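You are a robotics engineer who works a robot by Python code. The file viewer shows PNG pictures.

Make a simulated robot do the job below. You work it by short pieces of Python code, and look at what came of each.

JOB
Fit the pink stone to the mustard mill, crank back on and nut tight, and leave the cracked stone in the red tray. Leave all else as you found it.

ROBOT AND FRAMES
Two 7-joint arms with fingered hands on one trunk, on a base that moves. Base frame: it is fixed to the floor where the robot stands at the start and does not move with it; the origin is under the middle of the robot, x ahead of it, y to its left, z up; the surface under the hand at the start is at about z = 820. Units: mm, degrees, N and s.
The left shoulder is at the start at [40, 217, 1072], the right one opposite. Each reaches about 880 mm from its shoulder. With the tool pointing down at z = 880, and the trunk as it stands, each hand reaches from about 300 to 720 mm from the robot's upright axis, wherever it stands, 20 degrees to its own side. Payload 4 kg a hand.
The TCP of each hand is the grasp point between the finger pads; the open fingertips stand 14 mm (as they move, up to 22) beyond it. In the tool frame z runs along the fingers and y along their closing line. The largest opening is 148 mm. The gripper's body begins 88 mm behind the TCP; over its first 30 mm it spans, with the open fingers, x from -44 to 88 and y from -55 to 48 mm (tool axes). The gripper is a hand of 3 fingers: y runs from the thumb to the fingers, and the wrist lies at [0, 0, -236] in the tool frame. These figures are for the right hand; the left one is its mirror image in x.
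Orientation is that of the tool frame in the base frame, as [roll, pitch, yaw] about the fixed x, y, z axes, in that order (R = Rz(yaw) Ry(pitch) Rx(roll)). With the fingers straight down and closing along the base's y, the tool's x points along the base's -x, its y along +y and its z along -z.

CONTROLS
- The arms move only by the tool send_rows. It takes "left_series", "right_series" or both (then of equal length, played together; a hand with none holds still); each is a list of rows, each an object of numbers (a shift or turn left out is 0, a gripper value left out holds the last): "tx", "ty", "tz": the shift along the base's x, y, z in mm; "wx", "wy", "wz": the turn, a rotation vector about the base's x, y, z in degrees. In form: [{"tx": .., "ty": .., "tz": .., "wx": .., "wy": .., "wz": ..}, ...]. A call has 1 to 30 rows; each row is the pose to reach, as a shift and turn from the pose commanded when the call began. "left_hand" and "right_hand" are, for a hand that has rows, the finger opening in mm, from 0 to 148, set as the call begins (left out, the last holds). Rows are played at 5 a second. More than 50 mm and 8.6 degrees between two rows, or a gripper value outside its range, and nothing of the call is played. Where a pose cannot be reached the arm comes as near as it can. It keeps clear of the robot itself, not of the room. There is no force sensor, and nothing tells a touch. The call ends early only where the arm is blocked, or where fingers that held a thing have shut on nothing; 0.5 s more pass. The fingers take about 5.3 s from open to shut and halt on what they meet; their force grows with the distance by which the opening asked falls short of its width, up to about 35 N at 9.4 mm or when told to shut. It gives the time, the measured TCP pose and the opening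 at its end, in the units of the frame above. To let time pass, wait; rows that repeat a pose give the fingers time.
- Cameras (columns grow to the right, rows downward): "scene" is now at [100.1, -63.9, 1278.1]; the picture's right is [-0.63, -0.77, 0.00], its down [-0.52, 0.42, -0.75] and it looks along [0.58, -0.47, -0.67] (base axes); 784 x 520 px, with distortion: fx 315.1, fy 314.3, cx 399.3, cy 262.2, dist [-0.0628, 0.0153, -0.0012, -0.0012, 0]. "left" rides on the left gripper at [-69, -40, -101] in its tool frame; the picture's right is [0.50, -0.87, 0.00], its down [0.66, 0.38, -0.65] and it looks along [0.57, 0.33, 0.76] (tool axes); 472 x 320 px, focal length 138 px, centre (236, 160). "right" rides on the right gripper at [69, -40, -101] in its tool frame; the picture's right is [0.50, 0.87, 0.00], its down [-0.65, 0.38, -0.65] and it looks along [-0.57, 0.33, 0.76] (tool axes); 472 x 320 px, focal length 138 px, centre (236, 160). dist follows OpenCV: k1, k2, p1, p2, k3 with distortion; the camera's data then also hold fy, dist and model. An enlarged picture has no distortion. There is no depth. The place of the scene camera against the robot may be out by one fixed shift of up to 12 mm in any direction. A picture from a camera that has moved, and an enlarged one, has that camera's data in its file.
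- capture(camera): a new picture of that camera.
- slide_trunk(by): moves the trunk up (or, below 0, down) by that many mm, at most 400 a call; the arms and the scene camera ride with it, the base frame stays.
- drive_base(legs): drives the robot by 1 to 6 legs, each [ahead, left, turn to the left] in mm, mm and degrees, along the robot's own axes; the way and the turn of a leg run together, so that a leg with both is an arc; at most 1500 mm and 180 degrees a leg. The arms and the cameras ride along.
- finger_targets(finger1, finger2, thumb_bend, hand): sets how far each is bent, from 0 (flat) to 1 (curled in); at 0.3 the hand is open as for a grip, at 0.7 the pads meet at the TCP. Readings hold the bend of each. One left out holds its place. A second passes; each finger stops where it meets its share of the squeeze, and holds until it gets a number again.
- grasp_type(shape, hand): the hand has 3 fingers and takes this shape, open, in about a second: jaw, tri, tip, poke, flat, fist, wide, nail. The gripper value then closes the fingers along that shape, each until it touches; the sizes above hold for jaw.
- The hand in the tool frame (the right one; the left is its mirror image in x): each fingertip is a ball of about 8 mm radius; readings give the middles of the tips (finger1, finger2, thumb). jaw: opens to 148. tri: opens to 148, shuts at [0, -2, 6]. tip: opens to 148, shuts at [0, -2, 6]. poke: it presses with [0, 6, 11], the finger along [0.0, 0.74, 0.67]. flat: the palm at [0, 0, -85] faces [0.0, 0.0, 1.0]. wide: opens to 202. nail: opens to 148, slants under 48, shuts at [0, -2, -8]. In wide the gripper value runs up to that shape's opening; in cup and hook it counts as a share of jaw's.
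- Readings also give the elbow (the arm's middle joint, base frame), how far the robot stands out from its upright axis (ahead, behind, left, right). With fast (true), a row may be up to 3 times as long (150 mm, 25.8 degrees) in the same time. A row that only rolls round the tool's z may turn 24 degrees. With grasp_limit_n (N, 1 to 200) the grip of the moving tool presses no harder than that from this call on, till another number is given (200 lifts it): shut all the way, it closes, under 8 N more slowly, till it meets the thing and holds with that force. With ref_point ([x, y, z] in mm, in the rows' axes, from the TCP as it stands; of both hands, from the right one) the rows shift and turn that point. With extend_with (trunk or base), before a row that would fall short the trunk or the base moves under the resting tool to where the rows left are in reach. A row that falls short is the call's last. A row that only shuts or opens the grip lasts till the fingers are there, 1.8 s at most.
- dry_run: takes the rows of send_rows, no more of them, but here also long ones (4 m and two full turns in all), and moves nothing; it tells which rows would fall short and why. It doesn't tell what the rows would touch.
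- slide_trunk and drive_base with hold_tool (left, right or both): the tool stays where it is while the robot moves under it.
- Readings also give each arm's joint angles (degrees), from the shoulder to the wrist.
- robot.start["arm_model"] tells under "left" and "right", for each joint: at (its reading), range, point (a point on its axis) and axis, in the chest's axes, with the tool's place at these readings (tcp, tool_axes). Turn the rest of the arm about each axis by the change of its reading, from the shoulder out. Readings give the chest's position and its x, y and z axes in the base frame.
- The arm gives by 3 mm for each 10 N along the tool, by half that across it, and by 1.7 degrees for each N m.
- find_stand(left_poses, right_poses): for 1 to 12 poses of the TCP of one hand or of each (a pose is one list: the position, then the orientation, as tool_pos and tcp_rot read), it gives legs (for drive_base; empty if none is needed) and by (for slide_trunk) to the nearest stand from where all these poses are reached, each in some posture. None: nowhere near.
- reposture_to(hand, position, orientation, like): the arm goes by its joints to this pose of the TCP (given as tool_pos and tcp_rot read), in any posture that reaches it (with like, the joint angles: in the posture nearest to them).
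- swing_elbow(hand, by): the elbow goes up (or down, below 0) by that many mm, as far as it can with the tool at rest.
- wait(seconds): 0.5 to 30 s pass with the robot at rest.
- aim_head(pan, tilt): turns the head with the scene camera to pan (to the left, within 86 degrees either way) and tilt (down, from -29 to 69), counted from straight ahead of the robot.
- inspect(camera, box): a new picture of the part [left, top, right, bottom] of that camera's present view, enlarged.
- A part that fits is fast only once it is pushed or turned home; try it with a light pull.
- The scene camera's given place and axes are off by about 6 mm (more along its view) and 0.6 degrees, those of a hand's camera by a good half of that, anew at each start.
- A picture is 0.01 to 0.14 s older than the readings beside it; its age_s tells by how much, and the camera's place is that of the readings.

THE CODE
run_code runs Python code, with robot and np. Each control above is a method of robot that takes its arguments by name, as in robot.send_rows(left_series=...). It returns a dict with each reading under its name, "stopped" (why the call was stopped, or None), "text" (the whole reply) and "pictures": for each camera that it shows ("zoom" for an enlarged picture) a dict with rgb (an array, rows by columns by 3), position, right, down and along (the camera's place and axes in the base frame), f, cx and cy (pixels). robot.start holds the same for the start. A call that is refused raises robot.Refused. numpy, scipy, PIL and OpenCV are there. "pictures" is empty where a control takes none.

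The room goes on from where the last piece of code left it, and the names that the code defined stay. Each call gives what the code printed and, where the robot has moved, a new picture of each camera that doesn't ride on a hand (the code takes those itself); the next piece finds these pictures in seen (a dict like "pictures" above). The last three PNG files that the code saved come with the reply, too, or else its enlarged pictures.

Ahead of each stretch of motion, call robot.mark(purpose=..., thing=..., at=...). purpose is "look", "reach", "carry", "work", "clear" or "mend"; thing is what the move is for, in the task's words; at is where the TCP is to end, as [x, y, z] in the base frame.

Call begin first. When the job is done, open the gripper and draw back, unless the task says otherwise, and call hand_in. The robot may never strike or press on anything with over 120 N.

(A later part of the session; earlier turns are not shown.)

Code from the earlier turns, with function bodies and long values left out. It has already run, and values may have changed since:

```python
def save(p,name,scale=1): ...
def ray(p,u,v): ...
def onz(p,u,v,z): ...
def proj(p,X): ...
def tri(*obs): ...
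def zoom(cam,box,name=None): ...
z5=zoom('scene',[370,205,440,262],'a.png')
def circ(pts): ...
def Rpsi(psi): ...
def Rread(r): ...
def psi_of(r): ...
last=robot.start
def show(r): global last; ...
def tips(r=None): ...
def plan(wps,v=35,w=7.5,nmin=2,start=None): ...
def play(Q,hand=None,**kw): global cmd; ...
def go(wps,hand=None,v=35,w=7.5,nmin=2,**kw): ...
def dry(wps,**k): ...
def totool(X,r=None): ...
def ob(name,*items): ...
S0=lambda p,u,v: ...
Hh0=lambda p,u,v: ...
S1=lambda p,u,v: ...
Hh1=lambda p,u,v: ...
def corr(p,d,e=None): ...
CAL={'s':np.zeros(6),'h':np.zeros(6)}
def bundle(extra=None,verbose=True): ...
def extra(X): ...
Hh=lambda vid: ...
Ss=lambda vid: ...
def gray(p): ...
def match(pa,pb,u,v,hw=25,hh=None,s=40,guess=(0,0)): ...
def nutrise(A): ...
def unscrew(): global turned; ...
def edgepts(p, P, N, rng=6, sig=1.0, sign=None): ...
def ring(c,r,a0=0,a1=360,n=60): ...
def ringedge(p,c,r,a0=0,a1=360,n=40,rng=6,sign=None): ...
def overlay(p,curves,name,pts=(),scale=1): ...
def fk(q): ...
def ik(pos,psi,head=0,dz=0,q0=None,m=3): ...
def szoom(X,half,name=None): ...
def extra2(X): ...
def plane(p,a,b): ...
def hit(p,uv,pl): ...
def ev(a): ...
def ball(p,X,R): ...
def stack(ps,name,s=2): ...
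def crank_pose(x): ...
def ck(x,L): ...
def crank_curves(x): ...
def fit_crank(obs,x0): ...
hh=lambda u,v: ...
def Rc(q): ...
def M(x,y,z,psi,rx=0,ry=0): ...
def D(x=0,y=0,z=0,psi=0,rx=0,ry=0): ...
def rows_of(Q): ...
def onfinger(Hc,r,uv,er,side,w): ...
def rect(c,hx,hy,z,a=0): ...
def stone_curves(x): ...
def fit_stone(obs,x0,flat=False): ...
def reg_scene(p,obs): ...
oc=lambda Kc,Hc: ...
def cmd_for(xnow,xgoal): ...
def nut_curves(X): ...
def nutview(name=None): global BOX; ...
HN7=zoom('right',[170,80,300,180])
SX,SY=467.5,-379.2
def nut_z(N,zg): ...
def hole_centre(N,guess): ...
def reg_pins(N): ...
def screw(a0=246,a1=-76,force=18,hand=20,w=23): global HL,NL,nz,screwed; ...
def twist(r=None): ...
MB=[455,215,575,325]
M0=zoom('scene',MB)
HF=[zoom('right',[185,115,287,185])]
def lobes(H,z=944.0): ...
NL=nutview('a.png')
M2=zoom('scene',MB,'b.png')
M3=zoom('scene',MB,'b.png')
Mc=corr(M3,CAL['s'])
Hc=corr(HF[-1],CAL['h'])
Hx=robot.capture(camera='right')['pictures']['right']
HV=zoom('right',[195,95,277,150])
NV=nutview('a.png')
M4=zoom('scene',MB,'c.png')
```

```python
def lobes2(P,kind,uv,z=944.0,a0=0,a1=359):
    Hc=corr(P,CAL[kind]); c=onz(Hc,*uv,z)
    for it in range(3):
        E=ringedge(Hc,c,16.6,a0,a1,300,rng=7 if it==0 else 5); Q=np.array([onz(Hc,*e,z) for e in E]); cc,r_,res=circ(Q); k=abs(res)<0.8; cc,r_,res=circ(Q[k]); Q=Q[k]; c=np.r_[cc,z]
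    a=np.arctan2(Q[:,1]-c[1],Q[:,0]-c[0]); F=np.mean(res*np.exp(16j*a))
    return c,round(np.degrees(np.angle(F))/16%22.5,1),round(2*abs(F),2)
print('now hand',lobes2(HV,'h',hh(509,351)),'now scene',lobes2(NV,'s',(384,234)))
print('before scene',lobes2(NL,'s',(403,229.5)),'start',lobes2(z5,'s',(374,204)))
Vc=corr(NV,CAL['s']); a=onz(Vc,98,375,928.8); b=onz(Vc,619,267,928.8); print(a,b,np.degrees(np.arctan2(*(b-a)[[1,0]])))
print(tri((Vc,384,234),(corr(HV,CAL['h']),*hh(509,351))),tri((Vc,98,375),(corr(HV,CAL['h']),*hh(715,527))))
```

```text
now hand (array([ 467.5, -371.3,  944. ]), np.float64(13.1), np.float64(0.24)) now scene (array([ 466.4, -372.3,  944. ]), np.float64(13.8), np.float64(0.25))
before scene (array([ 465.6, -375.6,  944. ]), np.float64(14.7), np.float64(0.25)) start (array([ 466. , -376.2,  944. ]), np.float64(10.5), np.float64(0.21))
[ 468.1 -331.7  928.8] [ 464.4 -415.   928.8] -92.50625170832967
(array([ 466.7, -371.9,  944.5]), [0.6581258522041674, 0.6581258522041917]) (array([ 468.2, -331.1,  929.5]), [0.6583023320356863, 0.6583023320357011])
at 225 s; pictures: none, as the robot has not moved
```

```python
print('phase at thread start',lobes2(HN7,'h',hh(485,467),949))
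robot.mark(purpose='clear',thing='mustard mill',at=[400,-420,1075])
go([M(455,-384,1035,14),M(400,-420,1075,0)],hand=148,v=[10,10])
Fz=zoom('scene',[445,195,665,330],'a.png'); Ft=szoom([505,-622,845],46,'b.png'); Fm=szoom([466,-385,910],44,'c.png')
```

```text
phase at thread start (array([ 465.5, -375.9,  949. ]), np.float64(15.6), np.float64(0.22))
t 227.9 stop None pos [399.5, -420.5, 1073.6] psi -0.1 tilt [-0.1, -0.1] cmd [ 401.4 -423.  1072.9    0.2    0.     0. ] gap 148.1
  tips [[70.9, 41.5, 6.4], [-70.7, 41.1, 5.9], [-0.5, -82.1, 6.2]] bend [0.3, 0.3, 0.3] J [38.4, 115.3, -12.9, 106.9, -116.0, 140.5, 66.2] elbow [160.5, -528.5, 1209.1] chest [2.9, -1.6, 1070.0]
at 228 s; pictures: scene, a.png, b.png, c.png
```

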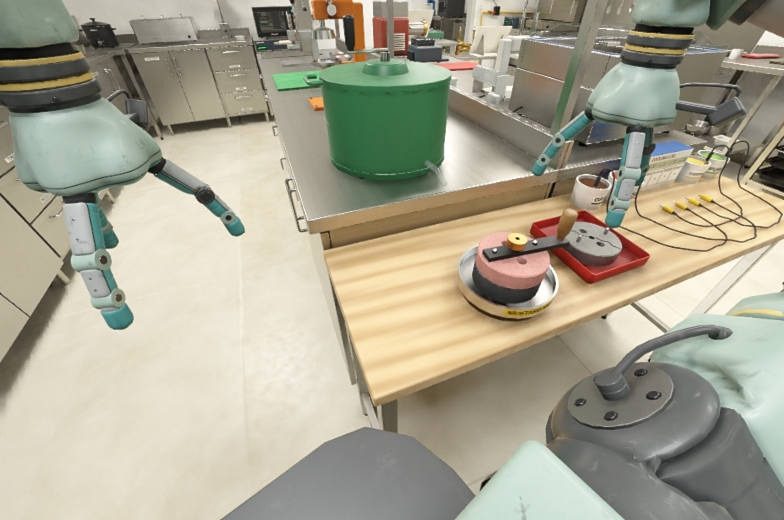

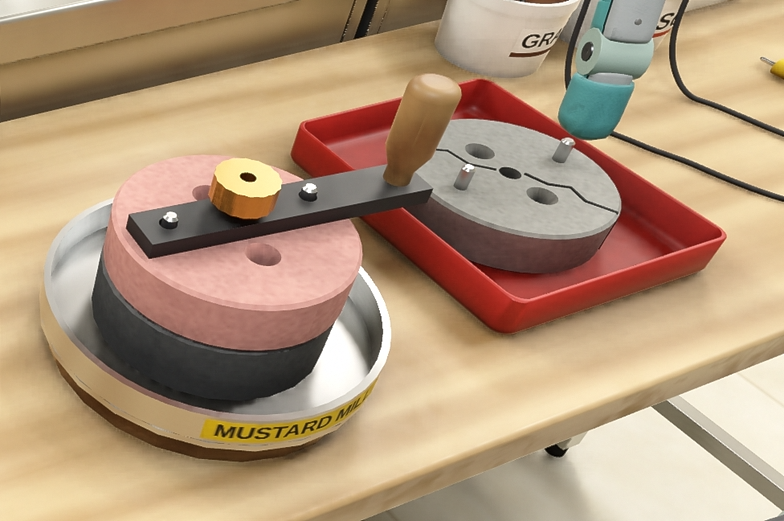

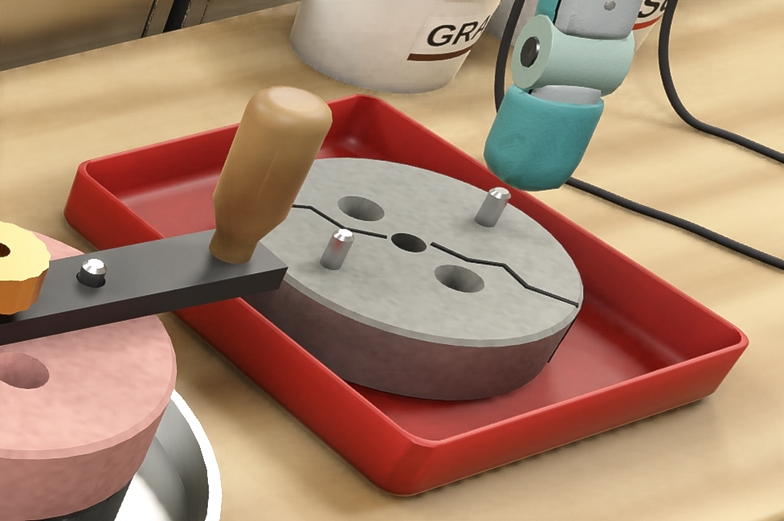

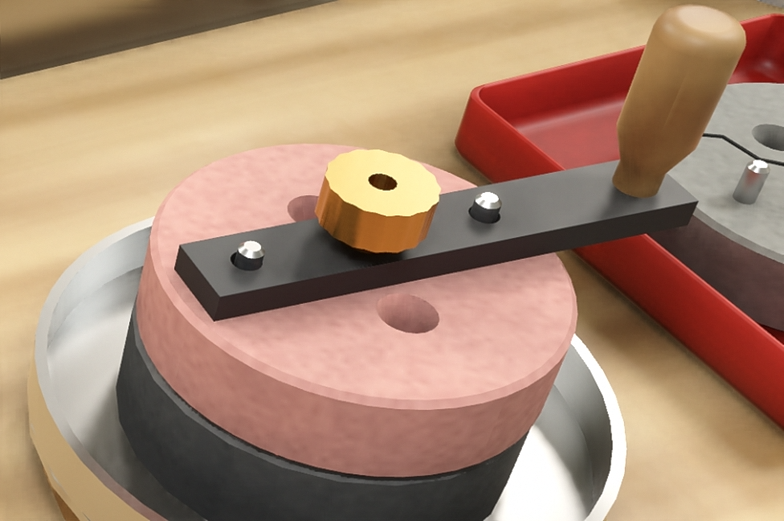

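Request:
hand_in()

```text
Handed in.
```

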